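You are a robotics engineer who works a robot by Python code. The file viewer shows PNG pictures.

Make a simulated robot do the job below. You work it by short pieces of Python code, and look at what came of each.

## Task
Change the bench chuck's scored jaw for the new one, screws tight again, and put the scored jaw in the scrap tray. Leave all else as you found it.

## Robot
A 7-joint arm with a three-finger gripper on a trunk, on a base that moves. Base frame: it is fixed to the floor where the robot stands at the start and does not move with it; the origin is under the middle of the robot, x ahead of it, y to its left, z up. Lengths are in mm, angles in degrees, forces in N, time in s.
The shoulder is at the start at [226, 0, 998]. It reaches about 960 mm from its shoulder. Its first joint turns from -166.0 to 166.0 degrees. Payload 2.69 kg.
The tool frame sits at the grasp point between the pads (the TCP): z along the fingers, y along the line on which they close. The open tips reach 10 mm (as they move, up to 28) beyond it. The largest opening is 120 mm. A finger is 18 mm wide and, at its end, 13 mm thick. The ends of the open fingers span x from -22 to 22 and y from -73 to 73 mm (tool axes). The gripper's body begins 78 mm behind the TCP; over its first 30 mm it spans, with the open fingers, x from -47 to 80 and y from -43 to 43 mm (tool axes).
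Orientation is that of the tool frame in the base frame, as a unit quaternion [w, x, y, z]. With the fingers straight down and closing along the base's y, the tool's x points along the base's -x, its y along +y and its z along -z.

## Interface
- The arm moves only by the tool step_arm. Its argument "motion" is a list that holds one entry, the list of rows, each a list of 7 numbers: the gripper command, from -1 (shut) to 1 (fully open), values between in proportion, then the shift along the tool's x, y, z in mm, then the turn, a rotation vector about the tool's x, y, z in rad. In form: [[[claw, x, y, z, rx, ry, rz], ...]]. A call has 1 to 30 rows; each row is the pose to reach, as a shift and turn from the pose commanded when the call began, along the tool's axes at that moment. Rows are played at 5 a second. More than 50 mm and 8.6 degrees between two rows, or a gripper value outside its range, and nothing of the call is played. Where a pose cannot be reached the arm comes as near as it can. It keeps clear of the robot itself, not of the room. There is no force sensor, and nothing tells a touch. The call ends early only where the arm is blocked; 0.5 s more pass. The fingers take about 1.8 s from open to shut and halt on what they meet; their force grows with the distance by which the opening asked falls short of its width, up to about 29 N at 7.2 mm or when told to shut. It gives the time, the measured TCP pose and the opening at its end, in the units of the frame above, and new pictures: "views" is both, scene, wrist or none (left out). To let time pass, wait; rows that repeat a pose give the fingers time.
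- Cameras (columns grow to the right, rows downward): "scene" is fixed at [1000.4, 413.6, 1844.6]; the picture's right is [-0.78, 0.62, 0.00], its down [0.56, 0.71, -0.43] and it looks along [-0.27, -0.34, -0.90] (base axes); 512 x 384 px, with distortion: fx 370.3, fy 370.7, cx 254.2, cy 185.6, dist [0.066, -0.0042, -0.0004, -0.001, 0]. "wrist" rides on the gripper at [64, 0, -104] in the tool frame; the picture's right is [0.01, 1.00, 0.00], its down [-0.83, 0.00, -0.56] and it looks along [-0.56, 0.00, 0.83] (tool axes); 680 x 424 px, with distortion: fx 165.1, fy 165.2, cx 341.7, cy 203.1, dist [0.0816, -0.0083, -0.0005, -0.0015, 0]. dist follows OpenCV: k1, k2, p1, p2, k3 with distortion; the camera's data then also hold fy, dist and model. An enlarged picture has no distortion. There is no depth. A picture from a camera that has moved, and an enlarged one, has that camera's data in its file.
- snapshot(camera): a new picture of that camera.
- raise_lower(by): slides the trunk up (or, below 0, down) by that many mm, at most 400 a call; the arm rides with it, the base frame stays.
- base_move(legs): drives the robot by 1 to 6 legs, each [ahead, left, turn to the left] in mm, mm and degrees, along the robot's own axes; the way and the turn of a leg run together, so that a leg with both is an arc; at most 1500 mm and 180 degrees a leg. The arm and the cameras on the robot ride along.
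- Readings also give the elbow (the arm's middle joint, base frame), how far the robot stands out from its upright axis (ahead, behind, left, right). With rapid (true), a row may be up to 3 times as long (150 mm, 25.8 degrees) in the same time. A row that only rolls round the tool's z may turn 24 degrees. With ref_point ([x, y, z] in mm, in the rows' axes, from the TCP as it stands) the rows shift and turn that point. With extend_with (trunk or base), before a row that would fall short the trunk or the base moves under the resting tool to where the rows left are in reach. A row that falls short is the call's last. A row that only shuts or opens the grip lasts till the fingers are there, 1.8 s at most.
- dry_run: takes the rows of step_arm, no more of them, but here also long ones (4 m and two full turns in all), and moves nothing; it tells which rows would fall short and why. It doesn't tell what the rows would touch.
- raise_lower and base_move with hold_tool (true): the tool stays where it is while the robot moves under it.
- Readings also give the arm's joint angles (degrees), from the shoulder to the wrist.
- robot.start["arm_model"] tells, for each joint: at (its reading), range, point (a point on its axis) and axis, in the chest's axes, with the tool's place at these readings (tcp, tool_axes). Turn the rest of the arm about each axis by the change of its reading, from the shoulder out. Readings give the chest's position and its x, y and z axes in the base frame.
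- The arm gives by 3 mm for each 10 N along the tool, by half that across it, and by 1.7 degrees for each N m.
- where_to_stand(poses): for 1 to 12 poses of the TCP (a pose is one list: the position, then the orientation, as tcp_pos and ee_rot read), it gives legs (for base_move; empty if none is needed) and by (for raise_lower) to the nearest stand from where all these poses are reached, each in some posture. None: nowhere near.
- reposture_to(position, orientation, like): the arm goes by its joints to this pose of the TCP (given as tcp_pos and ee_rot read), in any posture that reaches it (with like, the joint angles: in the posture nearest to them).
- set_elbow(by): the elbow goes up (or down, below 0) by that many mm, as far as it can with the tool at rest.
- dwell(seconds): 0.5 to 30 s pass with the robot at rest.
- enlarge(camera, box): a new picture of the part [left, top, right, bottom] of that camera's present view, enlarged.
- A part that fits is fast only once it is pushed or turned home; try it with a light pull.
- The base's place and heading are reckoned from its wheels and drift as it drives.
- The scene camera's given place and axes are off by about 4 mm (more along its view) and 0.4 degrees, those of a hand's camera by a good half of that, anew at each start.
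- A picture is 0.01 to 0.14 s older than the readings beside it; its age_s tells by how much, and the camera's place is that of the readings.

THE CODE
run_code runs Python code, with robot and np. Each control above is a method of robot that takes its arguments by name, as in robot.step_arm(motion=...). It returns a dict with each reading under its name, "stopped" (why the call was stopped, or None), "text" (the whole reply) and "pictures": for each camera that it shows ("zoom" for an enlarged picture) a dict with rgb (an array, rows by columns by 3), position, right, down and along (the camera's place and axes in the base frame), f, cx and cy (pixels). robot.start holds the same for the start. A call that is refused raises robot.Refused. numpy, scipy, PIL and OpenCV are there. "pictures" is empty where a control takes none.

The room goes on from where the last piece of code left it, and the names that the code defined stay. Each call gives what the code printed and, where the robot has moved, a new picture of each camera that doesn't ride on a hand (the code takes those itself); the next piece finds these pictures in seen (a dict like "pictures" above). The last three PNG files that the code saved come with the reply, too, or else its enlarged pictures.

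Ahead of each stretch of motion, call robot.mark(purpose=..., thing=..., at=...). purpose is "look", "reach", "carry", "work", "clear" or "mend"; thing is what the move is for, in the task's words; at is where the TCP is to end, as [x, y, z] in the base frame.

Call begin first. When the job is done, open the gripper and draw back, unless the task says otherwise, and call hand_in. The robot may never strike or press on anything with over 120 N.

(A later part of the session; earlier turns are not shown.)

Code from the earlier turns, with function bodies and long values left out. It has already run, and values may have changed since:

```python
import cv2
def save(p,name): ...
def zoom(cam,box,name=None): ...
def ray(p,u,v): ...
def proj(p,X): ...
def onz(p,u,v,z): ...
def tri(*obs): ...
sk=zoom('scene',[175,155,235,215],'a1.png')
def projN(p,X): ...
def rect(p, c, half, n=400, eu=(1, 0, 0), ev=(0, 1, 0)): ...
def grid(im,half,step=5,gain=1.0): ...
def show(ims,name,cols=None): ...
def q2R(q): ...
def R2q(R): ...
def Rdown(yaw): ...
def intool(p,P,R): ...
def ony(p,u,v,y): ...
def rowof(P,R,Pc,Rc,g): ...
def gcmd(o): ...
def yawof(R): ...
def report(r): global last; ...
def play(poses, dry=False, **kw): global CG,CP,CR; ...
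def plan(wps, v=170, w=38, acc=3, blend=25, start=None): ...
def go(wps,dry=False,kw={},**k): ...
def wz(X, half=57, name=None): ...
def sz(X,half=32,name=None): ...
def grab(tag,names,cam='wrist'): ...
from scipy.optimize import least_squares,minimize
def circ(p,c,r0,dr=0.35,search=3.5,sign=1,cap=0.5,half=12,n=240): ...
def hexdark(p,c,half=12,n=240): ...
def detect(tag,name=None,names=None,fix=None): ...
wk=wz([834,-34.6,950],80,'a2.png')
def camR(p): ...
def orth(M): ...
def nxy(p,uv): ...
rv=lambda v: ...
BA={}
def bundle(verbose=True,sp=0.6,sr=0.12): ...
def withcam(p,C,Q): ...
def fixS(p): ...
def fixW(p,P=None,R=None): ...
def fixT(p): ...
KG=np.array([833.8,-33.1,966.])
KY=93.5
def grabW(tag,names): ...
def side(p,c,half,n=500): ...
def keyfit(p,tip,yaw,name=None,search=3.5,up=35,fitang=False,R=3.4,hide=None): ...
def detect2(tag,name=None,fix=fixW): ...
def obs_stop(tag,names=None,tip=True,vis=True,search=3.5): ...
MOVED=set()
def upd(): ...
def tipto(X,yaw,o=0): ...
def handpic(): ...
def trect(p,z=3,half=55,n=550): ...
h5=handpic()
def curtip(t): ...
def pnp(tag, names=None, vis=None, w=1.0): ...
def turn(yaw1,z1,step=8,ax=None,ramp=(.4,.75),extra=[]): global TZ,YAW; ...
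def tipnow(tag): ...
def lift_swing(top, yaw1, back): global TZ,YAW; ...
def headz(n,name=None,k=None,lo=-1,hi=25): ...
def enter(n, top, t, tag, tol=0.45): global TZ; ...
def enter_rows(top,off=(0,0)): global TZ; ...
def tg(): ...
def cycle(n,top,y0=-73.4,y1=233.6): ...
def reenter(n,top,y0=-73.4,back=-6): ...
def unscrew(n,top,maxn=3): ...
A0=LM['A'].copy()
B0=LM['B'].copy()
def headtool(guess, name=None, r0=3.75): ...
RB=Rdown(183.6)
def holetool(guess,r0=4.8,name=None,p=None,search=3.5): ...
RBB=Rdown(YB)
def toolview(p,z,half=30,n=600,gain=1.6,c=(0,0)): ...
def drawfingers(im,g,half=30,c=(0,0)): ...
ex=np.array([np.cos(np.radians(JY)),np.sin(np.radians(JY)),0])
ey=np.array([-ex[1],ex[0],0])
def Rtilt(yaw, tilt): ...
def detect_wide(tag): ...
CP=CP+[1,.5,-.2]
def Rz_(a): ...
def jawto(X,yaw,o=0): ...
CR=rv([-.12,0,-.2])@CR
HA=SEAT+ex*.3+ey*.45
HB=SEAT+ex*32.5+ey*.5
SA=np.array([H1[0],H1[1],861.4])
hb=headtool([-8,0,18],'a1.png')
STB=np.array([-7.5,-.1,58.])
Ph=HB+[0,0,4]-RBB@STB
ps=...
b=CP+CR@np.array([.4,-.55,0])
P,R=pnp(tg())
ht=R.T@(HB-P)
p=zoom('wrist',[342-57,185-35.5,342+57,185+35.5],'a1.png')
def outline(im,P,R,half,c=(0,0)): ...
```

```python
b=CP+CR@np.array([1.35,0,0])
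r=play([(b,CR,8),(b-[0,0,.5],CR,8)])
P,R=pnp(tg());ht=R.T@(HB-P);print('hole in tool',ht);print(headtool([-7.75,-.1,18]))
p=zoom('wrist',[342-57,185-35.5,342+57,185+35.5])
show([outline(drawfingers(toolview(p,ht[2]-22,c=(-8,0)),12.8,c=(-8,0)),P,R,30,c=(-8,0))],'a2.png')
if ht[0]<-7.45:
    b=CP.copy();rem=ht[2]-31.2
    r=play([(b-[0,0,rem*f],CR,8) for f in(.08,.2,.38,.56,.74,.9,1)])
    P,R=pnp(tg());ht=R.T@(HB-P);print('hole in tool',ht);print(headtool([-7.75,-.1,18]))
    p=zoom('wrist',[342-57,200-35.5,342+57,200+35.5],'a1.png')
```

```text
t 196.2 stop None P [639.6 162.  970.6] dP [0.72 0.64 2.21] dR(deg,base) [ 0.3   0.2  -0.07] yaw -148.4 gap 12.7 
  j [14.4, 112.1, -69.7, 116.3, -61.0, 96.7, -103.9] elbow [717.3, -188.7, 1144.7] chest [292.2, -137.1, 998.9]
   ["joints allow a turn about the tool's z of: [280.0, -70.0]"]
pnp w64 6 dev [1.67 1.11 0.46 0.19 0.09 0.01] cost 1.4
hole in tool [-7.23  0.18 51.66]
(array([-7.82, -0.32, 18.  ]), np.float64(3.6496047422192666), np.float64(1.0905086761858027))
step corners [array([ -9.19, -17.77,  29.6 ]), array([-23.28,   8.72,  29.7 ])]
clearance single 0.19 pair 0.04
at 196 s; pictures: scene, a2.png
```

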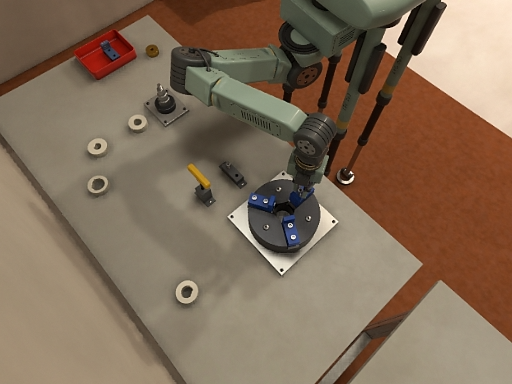

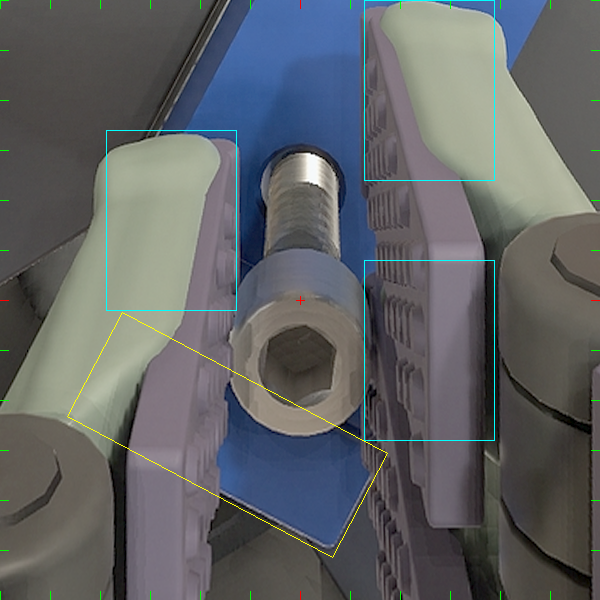

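```python
b=CP+CR@np.array([.75,-.2,0])
r=play([(b-[0,0,z],CR,8) for z in(.3,1,2.2,4,7,10)])
P,R=pnp(tg());ht=R.T@(HB-P);print('hole in tool',ht);print(headtool([-7.75,-.1,18]))
p=zoom('wrist',[342-57,185-35.5,342+57,185+35.5],'a1.png')
show([outline(drawfingers(toolview(p,ht[2]-22,c=(-8,0)),12.8,c=(-8,0)),P,R,30,c=(-8,0))],'a2.png')
```

```text
t 197.7 stop None P [640.8 159.4 960.2] dP [ 2.45 -1.4   1.81] dR(deg,base) [ 0.3   0.2  -0.07] yaw -148.4 gap 12.7 
  j [14.7, 111.4, -70.5, 117.5, -61.9, 95.9, -103.5] elbow [720.5, -187.4, 1141.1] chest [292.3, -137.1, 998.9]
   ["joints allow a turn about the tool's z of: [280.0, -70.0]"]
pnp w65 6 dev [1.39 0.21 0.2  0.18 0.14 0.05] cost 0.5
hole in tool [-8.73  1.02 41.4 ]
(array([-7.81, -0.25, 18.  ]), np.float64(3.711001449022858), np.float64(1.0801038078436969))
step corners [array([-10.66, -16.92,  19.32]), array([-24.77,   9.55,  19.42])]
clearance single 1.66 pair 0.96
at 198 s; pictures: scene, a1.png, a2.png
```

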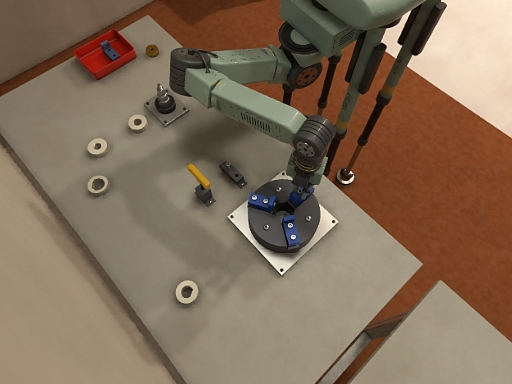

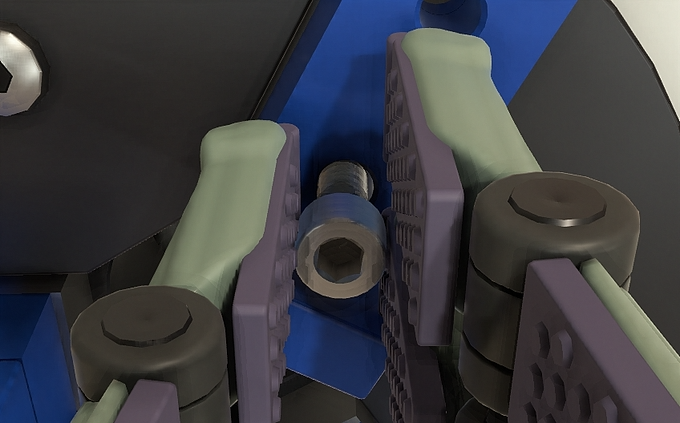

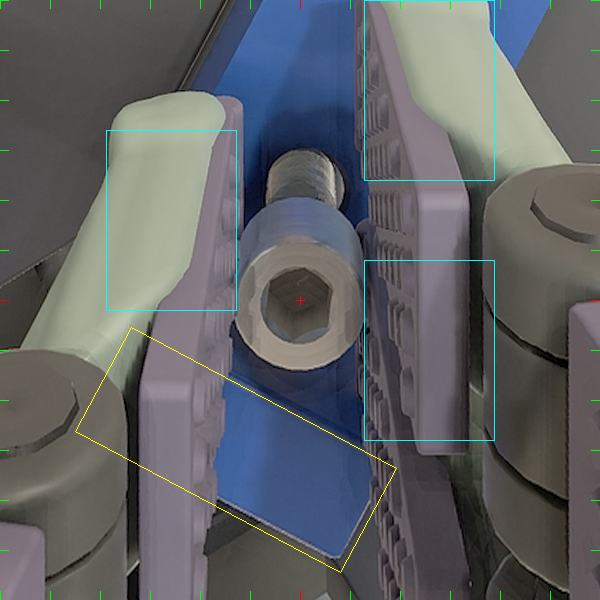

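```python
b=CP+CR@np.array([-.55,.7,0])
r=play([(b-[0,0,z],CR,8) for z in(1,3,5.5,8,9.6,10.4)])
P,R=pnp(tg());ht=R.T@(HB-P);print('hole in tool',ht);print(headtool([-7.75,-.1,18]))
p=zoom('wrist',[342-57,185-35.5,342+57,185+35.5],'a1.png')
```

```text
t 199.2 stop None P [639.4 162.4 949.6] dP [0.95 0.72 1.61] dR(deg,base) [ 0.22  0.06 -0.07] yaw -148.4 gap 12.7 
  j [14.4, 110.8, -71.6, 118.4, -63.0, 95.0, -103.1] elbow [727.2, -187.2, 1134.6] chest [292.4, -137.1, 998.9]
   ["joints allow a turn about the tool's z of: [280.0, -70.0]"]
pnp w66 5 dev [ 1.    0.51 -0.02  0.16  0.04  0.02] cost 0.4
hole in tool [-8.3  -0.04 30.79]
(array([-8.55, -0.12, 18.  ]), np.float64(3.7727481610784093), np.float64(1.0437775964899363))
at 199 s; pictures: scene, a1.png
```

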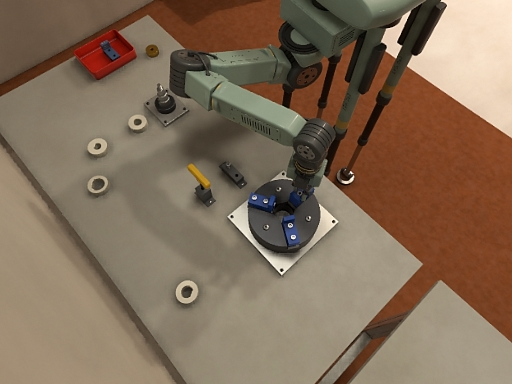

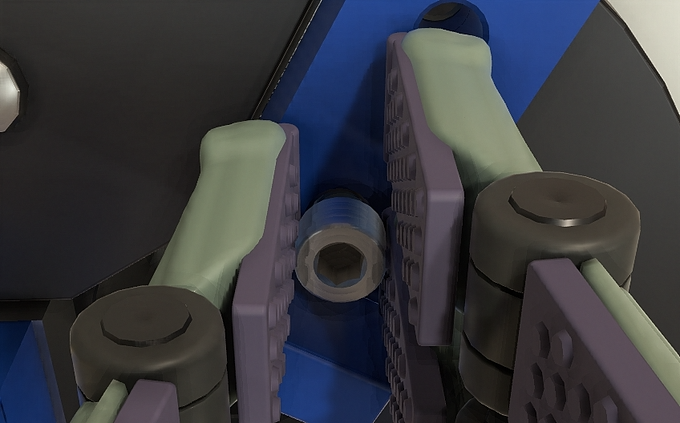

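```python
robot.mark(purpose='clear',thing='inner screw in the new jaw',at=[636,160,980])
r=play([(CP,CR,19)])
b=CP+CR@np.array([1.8,0,0])
r=go([(b+[0,0,3],CR,19),(b+[0,0,34],CR,20)],v=70,acc=1,blend=2)
P,R=pnp(tg());p=wz(HB+[0,0,13],57,'a1.png');pf=fixW(p,P,R)
ks=fixS(sz(HB+[0,0,13],32,'a2.png'))
X,r_,s_,vis=circ(pf,HB+[0,0,12.9],3.75,.2);print('head',X-HB,r_,s_)
robot.mark(purpose='reach',thing='outer screw in the screw block',at=[725,-60,879])
Ph=SA-RB@np.array([0,.8,38])
r=go([([672,50,985],Rdown(197),21),([722,-48,945],RB,21),(Ph,RB,21)],v=150,acc=3,blend=22)
zt=CR.T@(SA-CP);print(zt,headtool(zt,'a3.png'))
```

```text
t 199.8 stop None P [639.1 162.4 949.5] dP [0.65 0.72 1.51] dR(deg,base) [ 0.3   0.2  -0.07] yaw -148.4 gap 19.0 
  j [14.5, 110.8, -71.6, 118.4, -63.0, 94.9, -103.1] elbow [727.2, -187.2, 1134.6] chest [292.2, -137.1, 998.9]
   ["joints allow a turn about the tool's z of: [280.0, -70.0]"]
t 201.0 stop None P [637.9 160.4 983.9] dP [ 0.98 -0.34  1.91] dR(deg,base) [ 0.3   0.2  -0.07] yaw -148.4 gap 19.0 
  j [14.3, 112.8, -68.1, 115.4, -59.8, 98.0, -103.8] elbow [717.1, -187.2, 1150.3] chest [292.2, -137.1, 998.9]
   ["joints allow a turn about the tool's z of: [280.0, -70.0]"]
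pnp w67 6 dev [ 1.06  0.84  0.83  0.21  0.02 -0.  ] cost 0.6
head [-0.63 -0.24 12.9 ] 3.5500075369858513 0.9091855756954546
t 204.1 stop None P [725.  -61.  900.1] dP [-0.24 -1.28  0.7 ] dR(deg,base) [ 0.34  0.24 -0.16] yaw -176.6 gap 20.3 
  j [54.8, 102.0, -71.5, 129.9, -68.6, 95.8, -105.4] elbow [618.5, -403.2, 1084.9] chest [291.2, -135.7, 999.0]
   ["joints allow a turn about the tool's z of: [280.0, -70.0]"]
[-0.   0.8 38. ] (array([ 1.95,  0.85, 38.  ]), np.float64(3.5092432883138653), np.float64(0.8816010697620866))
at 204 s; pictures: scene, a1.png, a2.png, a3.png
```

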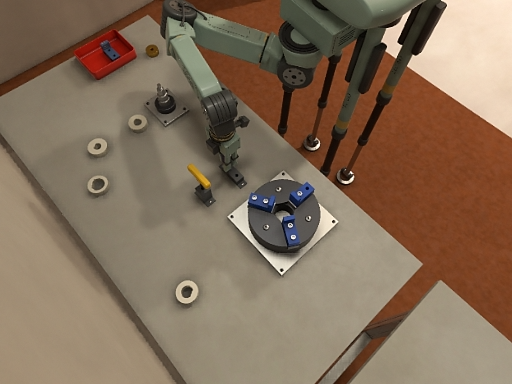

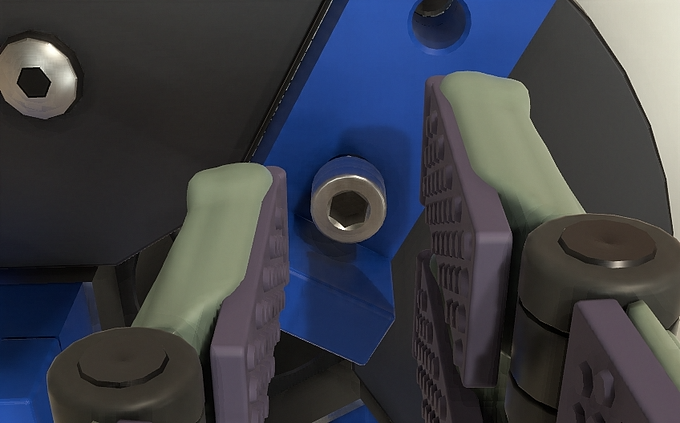

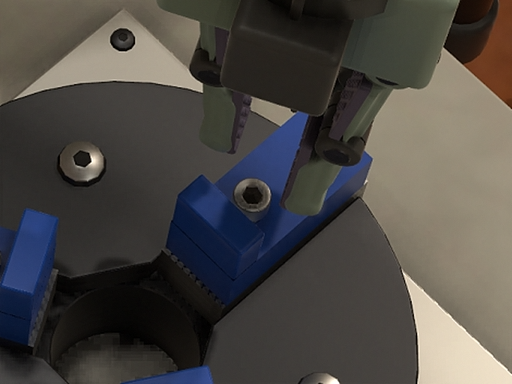

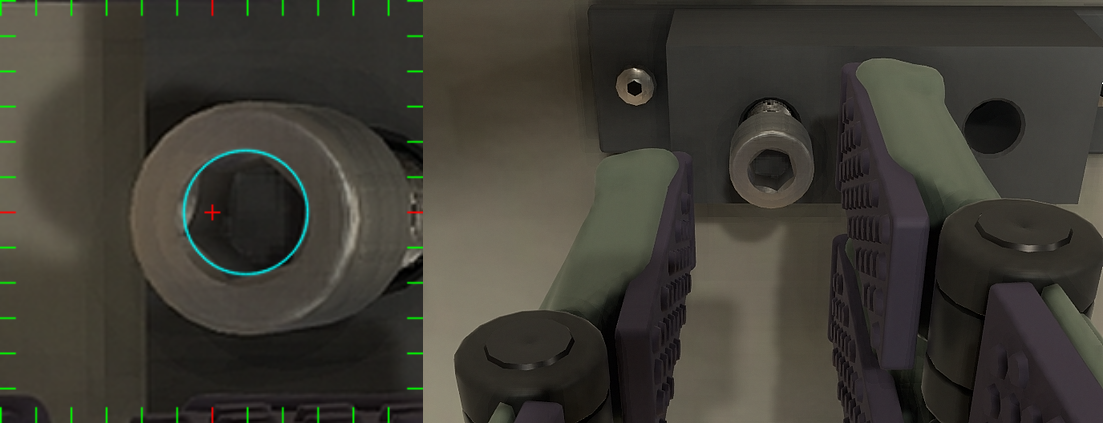

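```python
r=go([(CP+CR@np.array([1.4,0,20]),CR,17)],v=45,acc=1)
zt=CR.T@(SA-CP);h=headtool([.3,.8,18],'a1.png');print(zt,h)
d=np.array([h[0][0]+.3,h[0][1]-.75,0])*.8
if np.linalg.norm(d)<2:
    b=CP+CR@d
    r=play([(b,CR,15),(b,CR,12),(b,CR,8),(b,CR,5),(b,CR,5)])
    print(headtool([-.4,.7,18],'a2.png'))
```

```text
t 205.3 stop None P [723.4 -62.3 880.3] dP [-0.44 -2.49  0.9 ] dR(deg,base) [ 0.34  0.24 -0.16] yaw -176.6 gap 17.4 
  j [54.9, 100.7, -74.1, 131.5, -71.2, 94.3, -104.7] elbow [622.9, -405.8, 1078.9] chest [291.3, -135.7, 999.0]
   ["joints allow a turn about the tool's z of: [280.0, -70.0]"]
[-1.4  0.8 18. ] (array([-0.55,  0.72, 18.  ]), np.float64(3.784477227708514), np.float64(1.0135861323418234))
t 206.7 stop None P [724.1 -59.6 880.1] dP [0.06 0.22 0.7 ] dR(deg,base) [ 0.34  0.24 -0.16] yaw -176.6 gap 11.8 
  j [54.9, 100.6, -74.2, 131.6, -71.3, 94.2, -104.7] elbow [622.9, -405.8, 1078.9] chest [291.3, -135.7, 999.0]
   ["joints allow a turn about the tool's z of: [280.0, -70.0]"]
(array([-1.08,  0.62, 18.  ]), np.float64(3.7776453689375513), np.float64(0.864373972171551))
at 207 s; pictures: scene, a1.png, a2.png
```

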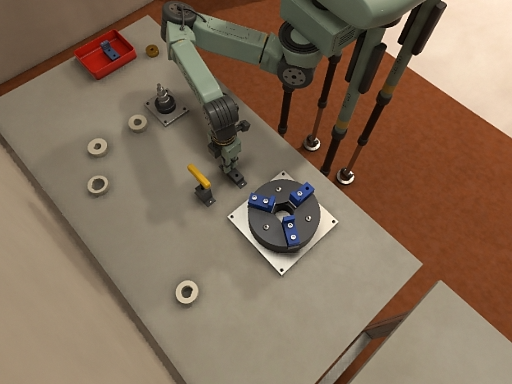

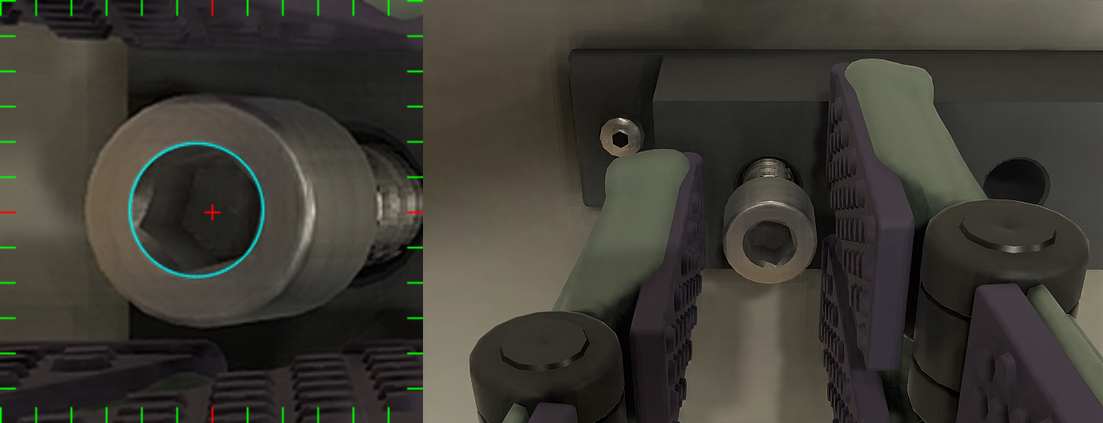

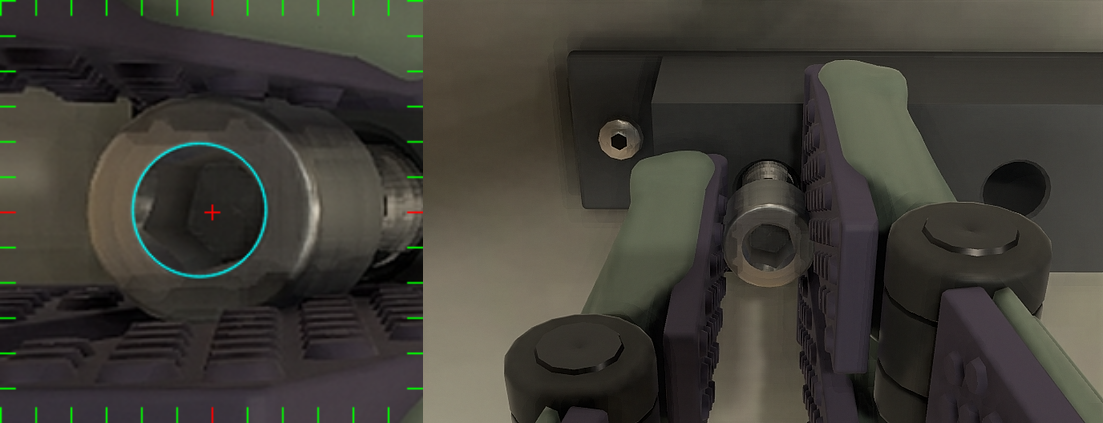

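```python
STA=np.array([-.45,.8,57.])
Ph=HA+[0,0,4]-RB@STA
robot.mark(purpose='carry',thing='outer screw into the new jaw',at=[float(x) for x in Ph-[0,0,31]])
ps=plan([(CP+[0,0,26],CR,5),(CP+[0,0,50],CR,5),([668,30,990],RB,5),(Ph+[2,-8,20],RB,5),(Ph+[0,0,10],RB,5),(Ph,RB,5)],v=140,acc=3,blend=12);play(ps,dry=True)
r=play(ps)
P,R=pnp(tg());ht=R.T@(HA-P);print('hole in tool',ht);print(headtool([-.45,.7,17]))
p=zoom('wrist',[342-57,170-35.5,342+57,170+35.5],'a1.png')
show([toolview(p,ht[2],10,500,2,c=(0,0)),grid(rect(fixT(p),[-.45,0,45],30,500,(0,1,0),(0,0,-1)),30,5,1.8)],'a2.png')
```

```text
every row is in reach
t 210.1 stop None P [615.3 163.8 980.8] dP [1.31 0.12 2.61] dR(deg,base) [ 0.34  0.24 -0.16] yaw -176.6 gap 11.8 
  j [13.1, 113.4, -67.9, 117.7, -58.9, 96.6, -72.4] elbow [717.6, -180.9, 1154.9] chest [291.4, -135.7, 998.5]
   ["joints allow a turn about the tool's z of: [250.0, -110.0]"]
pnp w68 4 dev [2.05 1.44 0.45 0.16 0.11 0.01] cost 0.5
hole in tool [ 1.58 -0.69 61.45]
(array([ 2.02,  0.32, 17.  ]), np.float64(3.674044576958488), np.float64(0.6137214130637043))
at 210 s; pictures: scene, a1.png, a2.png
```

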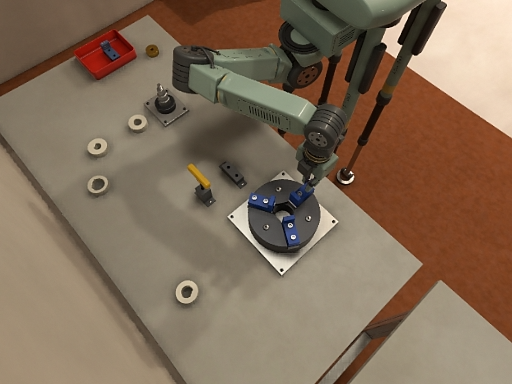

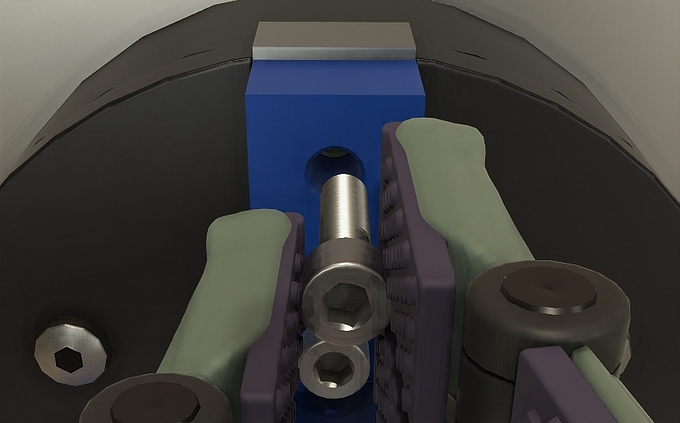

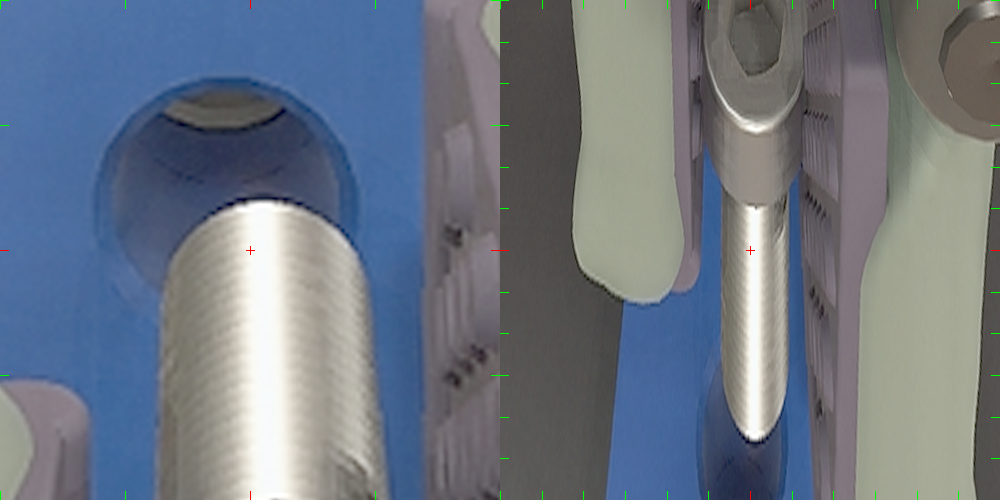

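```python
d=np.array([1.5,-1.15,3.0])
r=play([(CP+CR@(d*.6),CR,5),(CP+CR@d,CR,5)])
P,R=pnp(tg());ht=R.T@(HA-P);print('hole in tool',ht)
p=zoom('wrist',[342-57,170-35.5,342+57,170+35.5])
show([toolview(p,ht[2],10,500,2,c=(0,0))],'a2.png')
```

```text
t 210.8 stop None P [613.6 163.3 978.1] dP [1.03 0.86 2.91] dR(deg,base) [ 0.34  0.13 -0.16] yaw -176.6 gap 11.8 
  j [13.1, 113.3, -68.0, 118.4, -58.9, 96.3, -71.9] elbow [716.8, -176.7, 1155.1] chest [291.3, -135.7, 998.5]
   ["joints allow a turn about the tool's z of: [250.0, -110.0]"]
pnp w69 4 dev [0.91 1.71 0.87 0.17 0.1  0.01] cost 0.4
hole in tool [-1.03  0.12 58.87]
at 211 s; pictures: scene, a2.png
```

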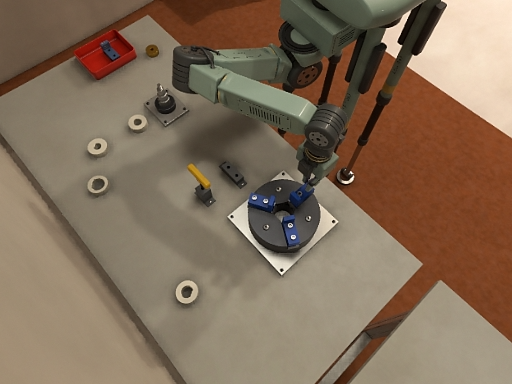

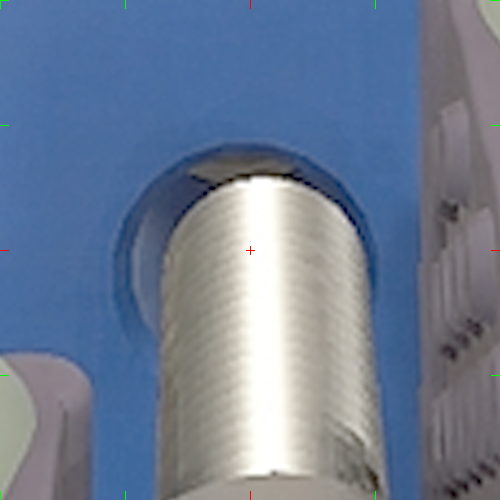

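```python
b=CP+CR@np.array([-.55,-.55,0])
r=play([(b-[0,0,z],CR,5) for z in(.8,2.2,4.5,9,14,19,23,26,28,28.9)])
P,R=pnp(tg());ht=R.T@(HA-P);print('hole in tool',ht);print(headtool([-.45,.7,17]))
p=zoom('wrist',[342-57,180-35.5,342+57,180+35.5],'a1.png')
```

```text
t 213.0 stop None P [614.1 162.5 948.9] dP [0.95 0.58 2.61] dR(deg,base) [ 0.22  0.24 -0.16] yaw -176.6 gap 11.8 
  j [13.4, 111.4, -70.9, 121.0, -61.8, 93.9, -71.3] elbow [721.4, -179.6, 1142.0] chest [291.3, -135.6, 998.5]
   ["joints allow a turn about the tool's z of: [250.0, -110.0]"]
pnp w70 4 dev [1.82 1.19 0.68 0.14 0.13 0.02] cost 0.5
hole in tool [ 0.43  1.35 29.79]
(array([-0.18,  0.38, 17.  ]), np.float64(3.5000138891763592), np.float64(0.792387533313371))
at 213 s; pictures: scene, a1.png
```

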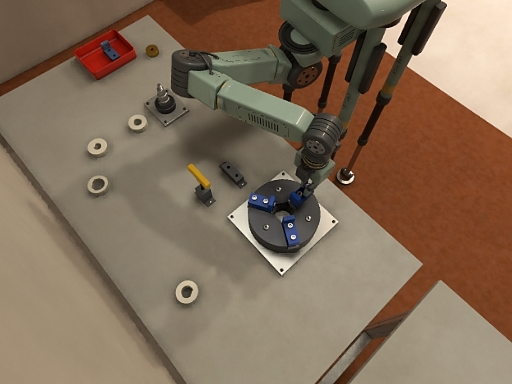

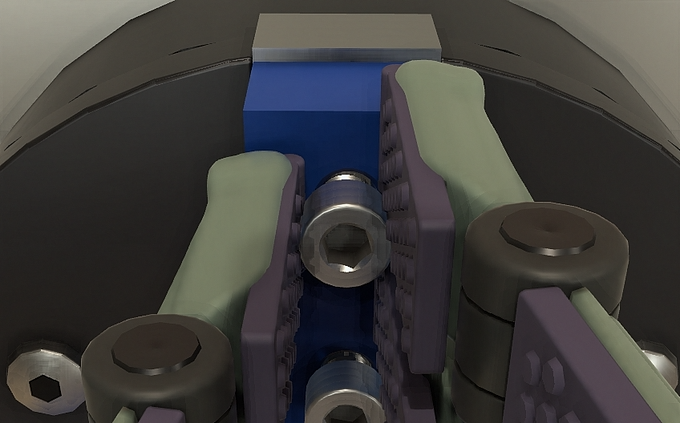

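```python
robot.mark(purpose='clear',thing='outer screw in the new jaw',at=[614,163,990])
r=play([(CP,CR,24)])
r=go([(CP+[0,0,40],CR,30)],v=110,acc=1)
P,R=pnp(tg());p=wz(HA+ex*16+[0,0,13],57,'a1.png');pf=fixW(p,P,R)
ks=fixS(sz(HA+ex*16+[0,0,13],32,'a2.png'))
ims=[]
for c in(A0,B0):
    for q in(pf,ks):
        X,r_,s_,vis=circ(q,c+[0,0,4.9],3.75,.15,search=1.5);print(X-c,r_,s_)
        ims.append(grid(rect(q,c+[0,0,4.9],8,400),8,2,1.7))
show(ims,'a3.png',2)
```

```text
t 213.8 stop None P [614.2 162.4 948.9] dP [1.05 0.48 2.61] dR(deg,base) [ 0.34  0.24 -0.16] yaw -176.6 gap 24.6 
  j [13.4, 111.4, -70.9, 121.0, -61.8, 93.9, -71.3] elbow [721.4, -179.6, 1142.0] chest [291.3, -135.7, 998.5]
   ["joints allow a turn about the tool's z of: [250.0, -110.0]"]
t 215.2 stop None P [613.4 162.3 987.5] dP [0.25 0.38 1.21] dR(deg,base) [ 0.45  0.13 -0.16] yaw -176.6 gap 29.5 
  j [13.2, 113.7, -66.8, 117.6, -58.1, 97.3, -72.2] elbow [716.2, -181.6, 1158.3] chest [291.3, -135.7, 998.5]
   ["joints allow a turn about the tool's z of: [250.0, -110.0]"]
pnp w71 3 dev [ 0.18  1.35 -0.04  0.22  0.09  0.03] cost 0.2
[-0.21  0.47  4.9 ] 3.6000005616139825 0.7859206115045027
[ 0.02 -0.13  4.9 ] 3.6790878368059614 1.0391693966756788
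[-0.26  0.36  4.9 ] 3.600007555371951 0.8218017442988923
[-0.35  0.17  4.9 ] 3.600015182782087 0.8945087039989055
at 215 s; pictures: scene, a1.png, a2.png, a3.png
```

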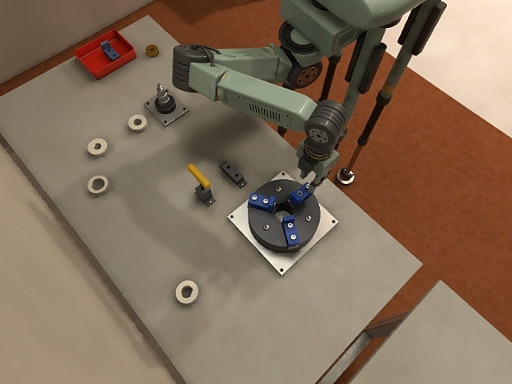

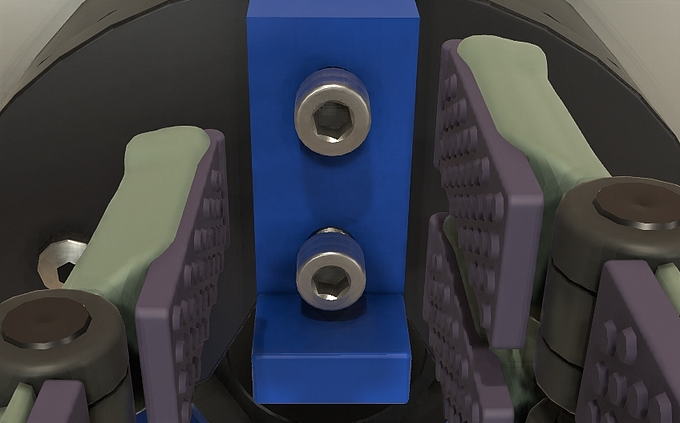

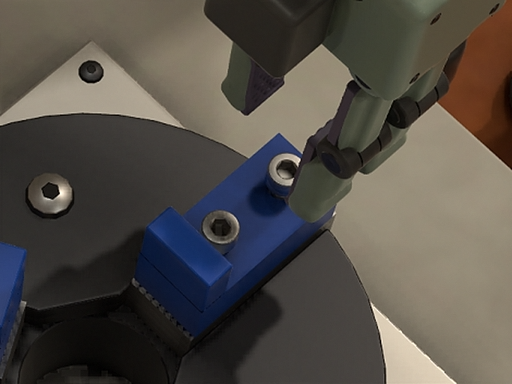

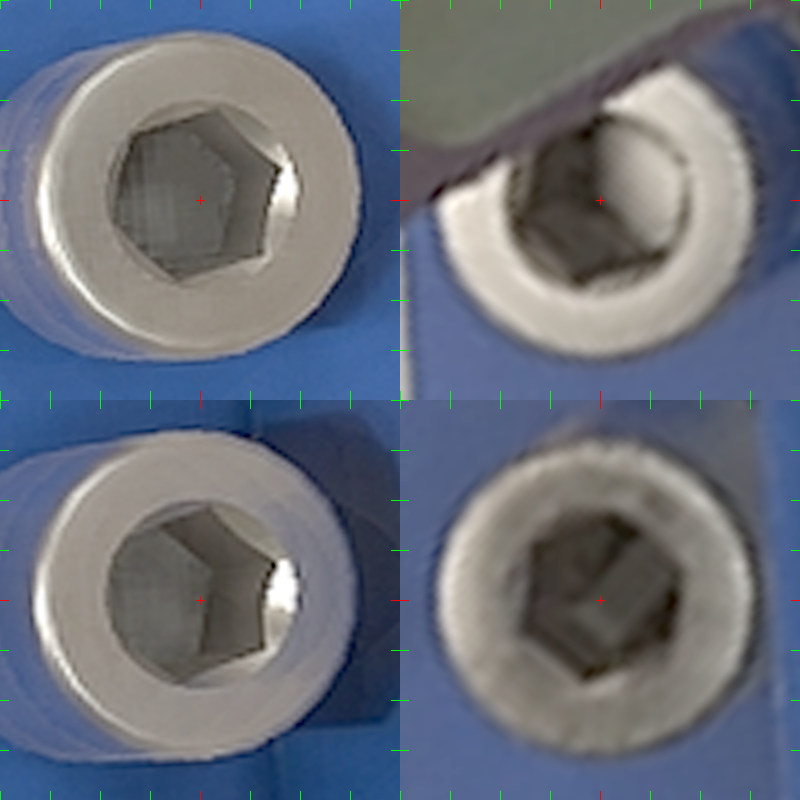

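```python
HEX={'A':17.5,'B':22.5}
CR=rv([.2,.1,0])@CR;CP=CP+[.8,.9,0]   # steady bias in the last views
robot.mark(purpose='reach',thing='T-handle hex key',at=[833.8,-33.1,966])
ps=plan([([650,130,1020],Rdown(168),36),([800,-5,1032],Rdown(102),44),([833.8,-33.1,1008],Rdown(93.5),44)],w=41,acc=2);play(ps,dry=True)
r=play(ps)
MOVED-= {'H1','H2'}
P,R=pnp(tg(),vis='a3.png')
wk4=wz([834,-33,955],80);sk4=sz([834,-34.6,960],32)
e1=(np.cos(np.radians(3.5)),np.sin(np.radians(3.5)),0);e2=(-e1[1],e1[0],0)
show([grid(rect(p,[834.0,-32.7,960.5],50,500,e1,e2),50,5) for p in (fixW(wk4,P,R),withcam(wk,*BA['cam']['w2']),fixS(sk4),fixS(sk))],'a1.png',2)
```

```text
every row is in reach
t 219.3 stop None P [ 831.8  -34.5 1009. ] dP [-2.  -1.4  1. ] dR(deg,base) [ 0.07  0.25 -0.01] yaw 93.5 gap 43.3 
  j [43.5, 115.4, -72.9, 100.3, -61.3, 100.8, -30.1] elbow [646.8, -333.9, 1164.4] chest [292.7, -136.7, 997.3]
   ["joints allow a turn about the tool's z of: [200.0, -140.0]"]
pnp w72 4 dev [-0.1  -0.09 -0.92  0.01  0.15  0.18] cost 0.2
at 219 s; pictures: scene, a3.png, a1.png
```

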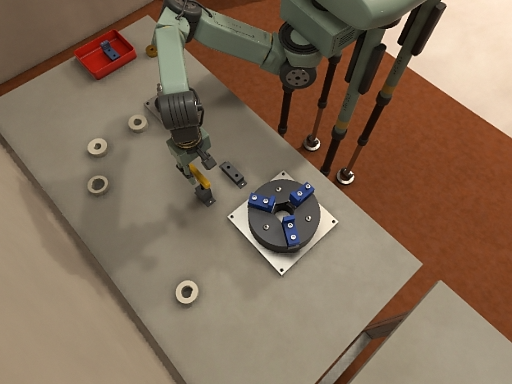

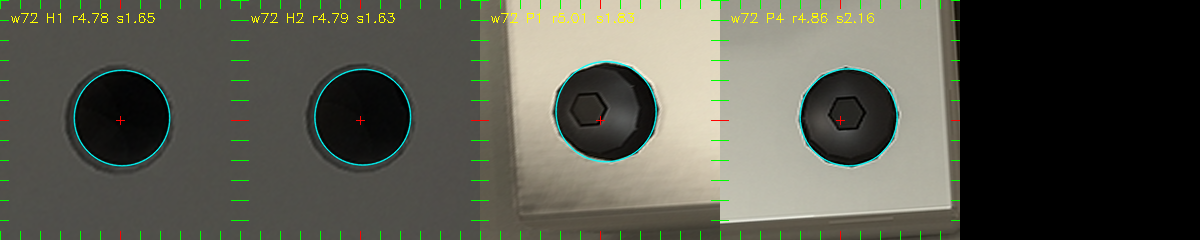

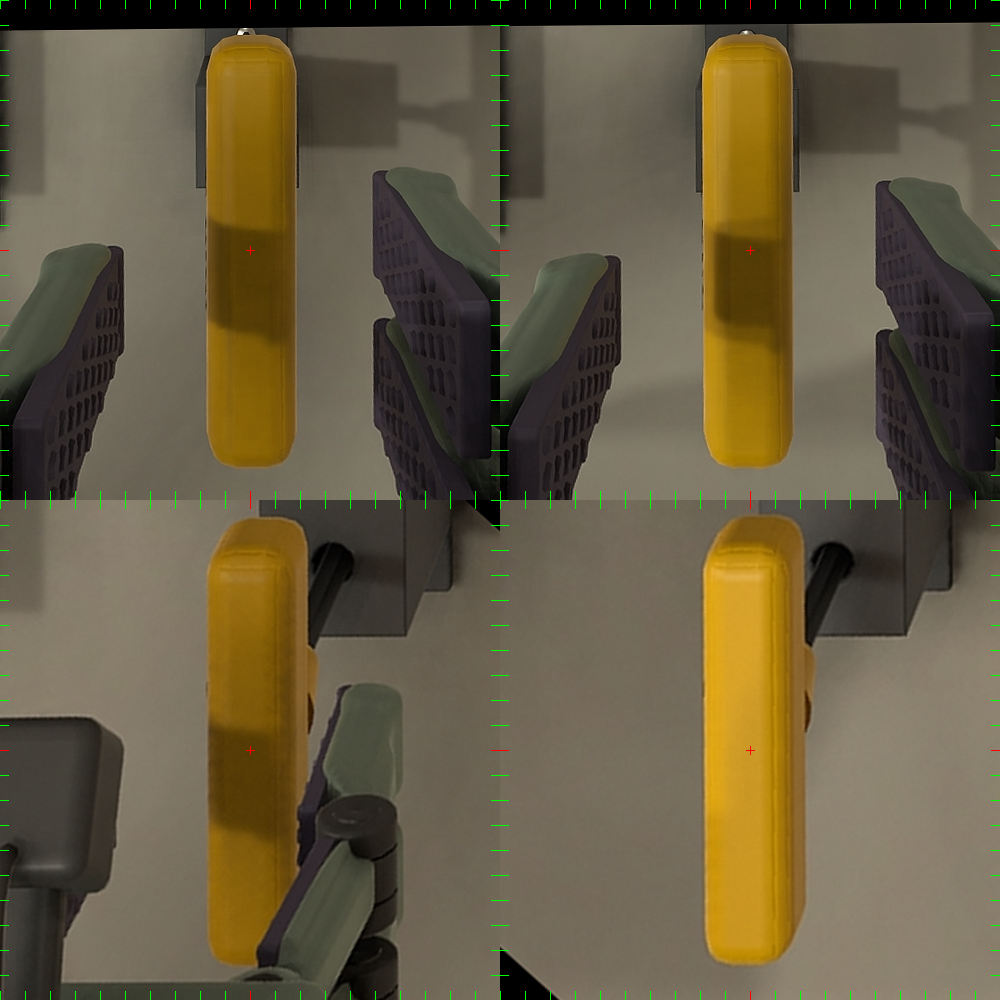

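```python
KG2=KG+[.6,0,.6]
r=go([(KG2,Rdown(KY),30)],v=90,acc=2)
r=play([(CP,CR,0)])
robot.mark(purpose='carry',thing='T-handle hex key to the outer screw of the new jaw',at=[614,164,1080])
r=go([(KG2+[0,0,85],Rdown(KY),0)],v=110,acc=2)
TO=[]
def tipobs(search=3.0,name='a1.png'):
    P,R=pnp(tg());t=P+R@BA['T']['tip'];k=sz(t+[0,0,10])
    c,u0,_=keyfit(k,t,yawof(R),name,R=3.25,search=search);TO.append((P,R,k,u0));print('seen-pred',c-t);return P,R
def tipfit(prior=(0.57,-.4,145.35),sig=(2,1.5,1.0),use=None):
    def res(x):
        r=[(x-prior)/np.array(sig)]
        for P,R,k,u0 in use or TO:
            C,Q=BA['cam']['s'];q=Q.T@(P+R@x-C);r.append((q[:2]/q[2]-nxy(k,u0))*q[2]/.25)
        return np.concatenate(r)
    o=least_squares(res,np.array(prior),loss='soft_l1');print('tip',o.x,'res mm',(res(o.x)[3:]*.25).round(2));BA['T']['tip']=o.x
tipobs()
h=handpic();show([grid(trect(h5),55,5,1.5),grid(trect(h),55,5,1.5)],'a2.png');h6=h
```

```text
t 221.1 stop None P [834.4 -34.6 969.5] dP [ 0.  -1.5  2.9] dR(deg,base) [-0.24 -0.09 -0.01] yaw 93.5 gap 30.3 
  j [43.9, 112.8, -75.9, 104.2, -64.5, 97.3, -28.8] elbow [653.4, -341.1, 1144.8] chest [292.7, -136.7, 997.3]
   ["joints allow a turn about the tool's z of: [200.0, -150.0]"]
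t 221.9 stop None P [834.4 -34.7 969.3] dP [ 0.  -1.6  2.7] dR(deg,base) [-0.01  0.32  0.06] yaw 93.6 gap 18.0 
  j [43.9, 112.6, -75.9, 103.9, -64.2, 97.4, -29.0] elbow [650.3, -338.2, 1144.4] chest [292.7, -136.7, 997.3]
   ["joints allow a turn about the tool's z of: [200.0, -150.0]"]
t 223.5 stop None P [ 833.8  -35.1 1054.9] dP [-0.6 -2.   3.3] dR(deg,base) [-0.24 -0.09 -0.01] yaw 93.5 gap 18.0 
  j [42.4, 118.5, -70.1, 95.0, -59.1, 105.0, -31.8] elbow [642.5, -321.8, 1178.3] chest [292.7, -136.7, 997.3]
   ["joints allow a turn about the tool's z of: [200.0, -140.0]"]
pnp w73 4 dev [ 0.79 -1.16  0.66 -0.22 -0.21  0.17] cost 0.4
tip [835.54 -34.72 906.94] tilt%%/ang/R [-0.12 -0.01  3.25] score 1.96
seen-pred [ 0.29 -0.44  0.  ]
at 224 s; pictures: scene, a1.png, a2.png
```

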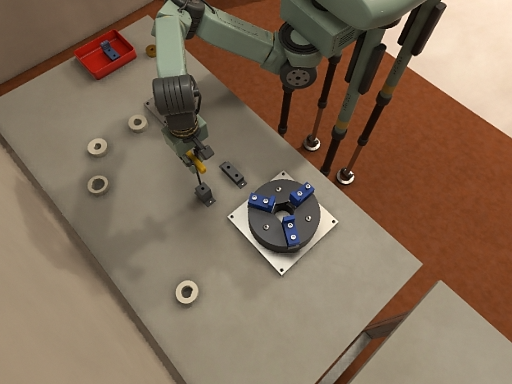

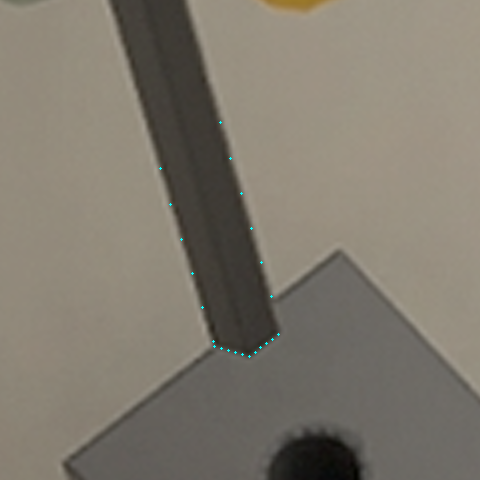

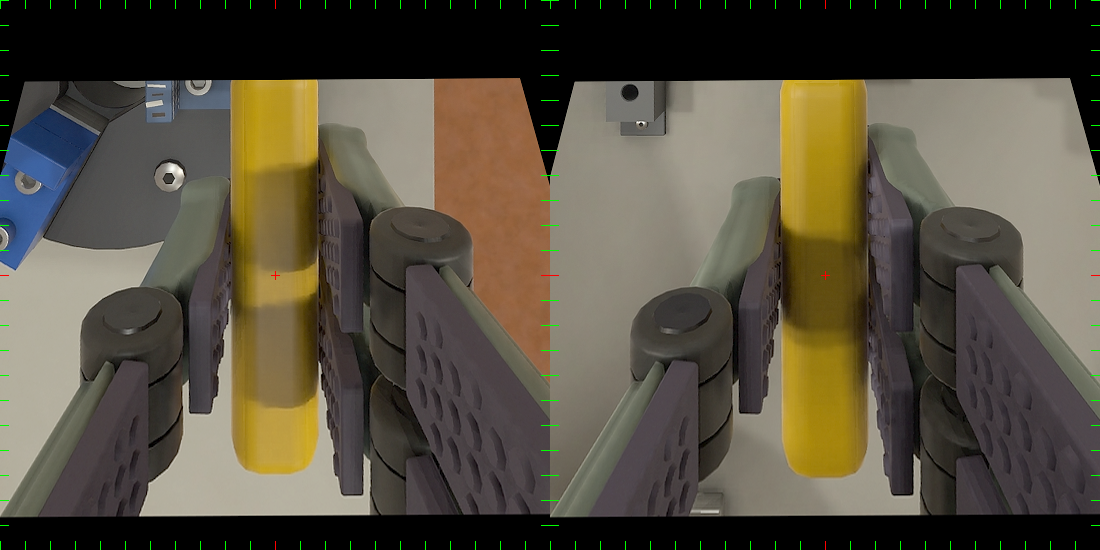

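```python
tipfit()
TA=A0+[-.05,.15,4.9];TB=B0+[-.3,.25,4.9]
ps=plan([([790,6,1100],Rdown(120),0),([712,76,1105],Rdown(165),0)],w=41,acc=2)
play(ps+[tipto(TA+[12,-10,30],215),tipto(TA+[0,0,10],227.5)],dry=True)
r=play(ps);tipobs(name='a1.png');tipfit()
r=go([tipto(TA+[12,-10,28],217),tipto(TA+[0,0,12],227.5),tipto(TA+[0,0,7],227.5)],v=140,w=41,acc=3,blend=10)
P,R=tipobs(name='a2.png',search=2);tipfit();print(P+R@BA['T']['tip']-TA)
```

```text
tip [  0.13  -0.18 145.32] res mm [0.01 0.  ]
every row is in reach
t 226.3 stop None P [ 711.2   77.  1106.5] dP [-0.8  1.   1.5] dR(deg,base) [ 0.1  -0.13 -0.06] yaw 164.9 gap 18.0 
  j [25.1, 116.3, -56.2, 100.5, -54.9, 114.2, -73.8] elbow [687.5, -244.5, 1176.7] chest [292.3, -136.1, 999.0]
   ["joints allow a turn about the tool's z of: [250.0, -100.0]"]
pnp w74 10 dev [ 0.3   1.66  0.48 -0.01 -0.16  0.08] cost 2.0
tip [712.58  77.42 960.16] tilt%%/ang/R [-0.16  0.16  3.31] score 2.30
seen-pred [ 0.05 -0.05  0.  ]
tip [  0.09  -0.22 145.37] res mm [ 0.02 -0.02  0.02  0.02]
t 228.9 stop None P [ 613.6  165.2 1085.8] dP [-0.37  0.8   3.34] dR(deg,base) [ 0.    0.   -0.11] yaw -132.6 gap 18.0 
  j [6.0, 113.5, -55.7, 105.1, -55.5, 113.2, -113.9] elbow [713.9, -142.8, 1159.5] chest [292.1, -136.2, 998.7]
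   ["joints allow a turn about the tool's z of: [290.0, -60.0]"]
pnp w75 8 dev [-0.77  1.27  1.9  -0.    0.03  0.14] cost 1.7
tip [615.12 166.11 938.99] tilt%%/ang/R [0.69 0.36 3.15] score 2.22
seen-pred [1.89 0.66 0.  ]
tip [ -0.3   -0.76 146.6 ] res mm [ 0.35 -0.08 -0.58  0.26  0.25 -0.68]
[-0.17  1.19  7.66]
at 229 s; pictures: scene, a1.png, a2.png
```

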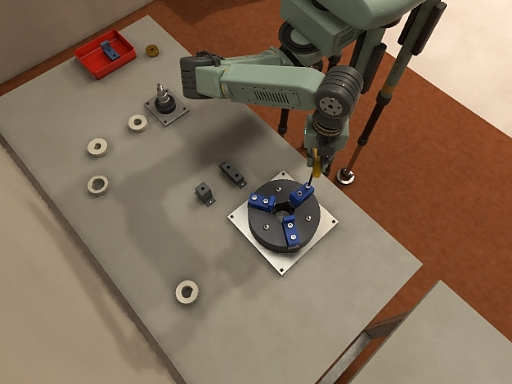

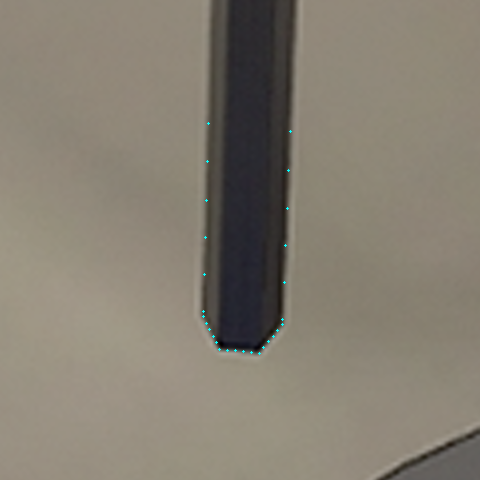

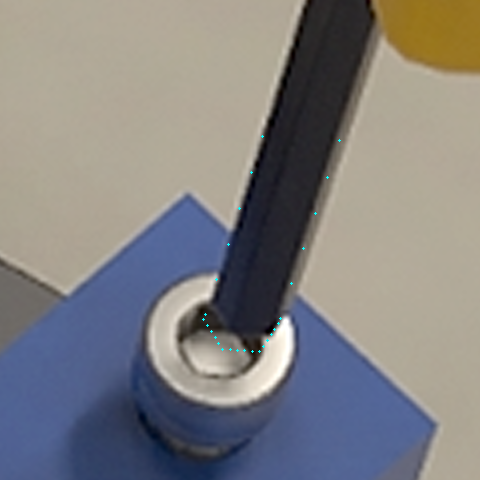

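```python
TO.pop();tipfit()
t=P+R@BA['T']['tip'];print(t-TA)
robot.mark(purpose='work',thing='outer screw of the new jaw, run in with the hex key',at=[614,164,1070])
AX=TA[:2].copy();YAW=227.5;off=-(t-TA)[:2]*.6
r=play([tipto([*(AX+off*f),TA[2]+h],YAW) for h,f in((4.5,.7),(2,1),(.8,1))]);TZ=TA[2]+.8
t=tipnow(tg());print(t-TA)
k=sz(TA+[0,0,10]);show([grid(rect(fixS(k),[TA[0],TA[1],t[2]],10,500),10,2,1.5)],'a1.png')
```

```text
tip [  0.09  -0.22 145.37] res mm [ 0.02 -0.02  0.02  0.02]
[-0.84  1.27  8.9 ]
t 229.8 stop None P [ 613.3  164.  1078.2] dP [-1.17  0.36  1.94] dR(deg,base) [ 0.    0.   -0.21] yaw -132.7 gap 18.0 
  j [6.4, 112.8, -56.1, 106.1, -56.0, 112.7, -113.6] elbow [719.6, -145.1, 1154.4] chest [292.3, -136.1, 998.7]
   ["joints allow a turn about the tool's z of: [290.0, -60.0]"]
pnp w76 8 dev [0.03 1.3  0.99 0.05 0.07 0.01] cost 1.4
[0.34 0.66 1.79]
at 230 s; pictures: scene, a1.png
```

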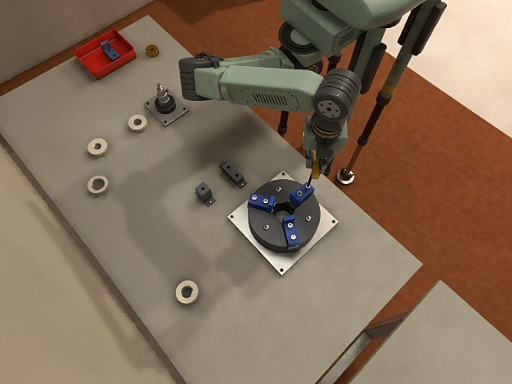

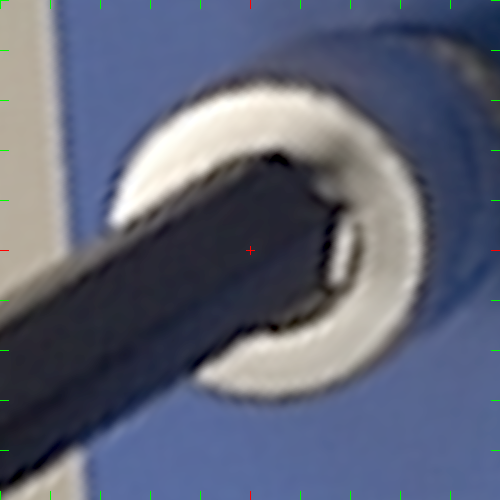

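```python
CP=CP+[0,1.2,.7]
r=play(enter_rows(TA[2],(0,0))[1:])
t=tipnow(tg());print('in',t-TA,'depth %.2f'%(TA[2]-t[2]))
k=sz(TA+[0,0,10],32,'a1.png')
```

```text
t 231.1 stop None P [ 613.3  164.1 1073.2] dP [-0.67 -0.3   2.79] dR(deg,base) [ 0.    0.   -0.21] yaw -132.7 gap 18.0 
  j [6.6, 112.3, -56.3, 107.0, -56.3, 112.3, -113.4] elbow [719.9, -147.6, 1155.1] chest [292.1, -136.2, 998.8]
   ["joints allow a turn about the tool's z of: [290.0, -60.0]"]
pnp w77 8 dev [-0.1  -0.14  1.35  0.03 -0.    0.01] cost 0.6
in [-0.09 -0.06 -3.7 ] depth 3.70
at 231 s; pictures: scene, a1.png
```

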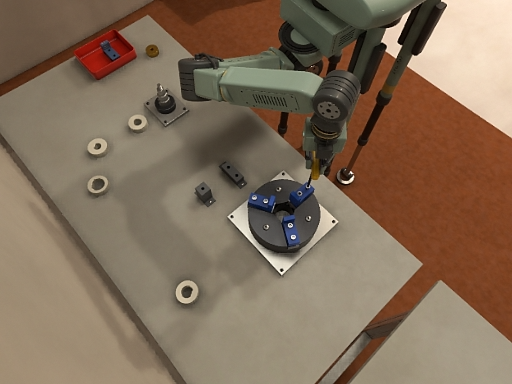

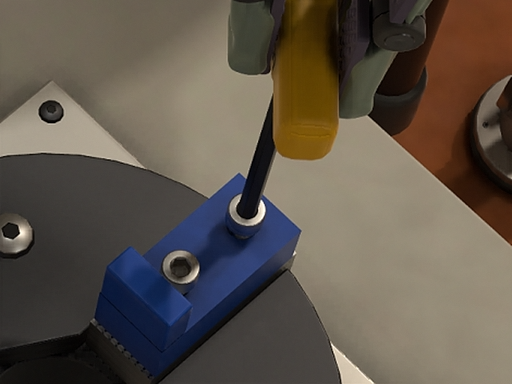

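```python
z_in=t[2]
r=play(turn(-50,TZ-1.0,step=20,ramp=(.3,.5,.75)))
t=tipnow(tg());print('sank %.2f'%(z_in-t[2]),t-A0);headz('A','a1.png')
```

```text
t 234.9 stop None P [ 613.1  162.6 1072. ] dP [-0.75 -1.52  2.59] dR(deg,base) [ 0.21 -0.1  -0.41] yaw -50.4 gap 18.0 
  j [13.0, 121.4, -61.1, 107.2, -50.5, 103.8, 157.8] elbow [689.6, -176.6, 1197.8] chest [292.8, -135.5, 996.7]
   ["joints allow a turn about the tool's z of: [10.0, -330.0]"]
pnp w78 8 dev [-0.43 -0.95  1.38  0.24 -0.12 -0.21] cost 0.8
sank 0.97 [-0.17 -0.19  0.23]
A head rise 4.35 score 0.62
at 235 s; pictures: scene, a1.png
```

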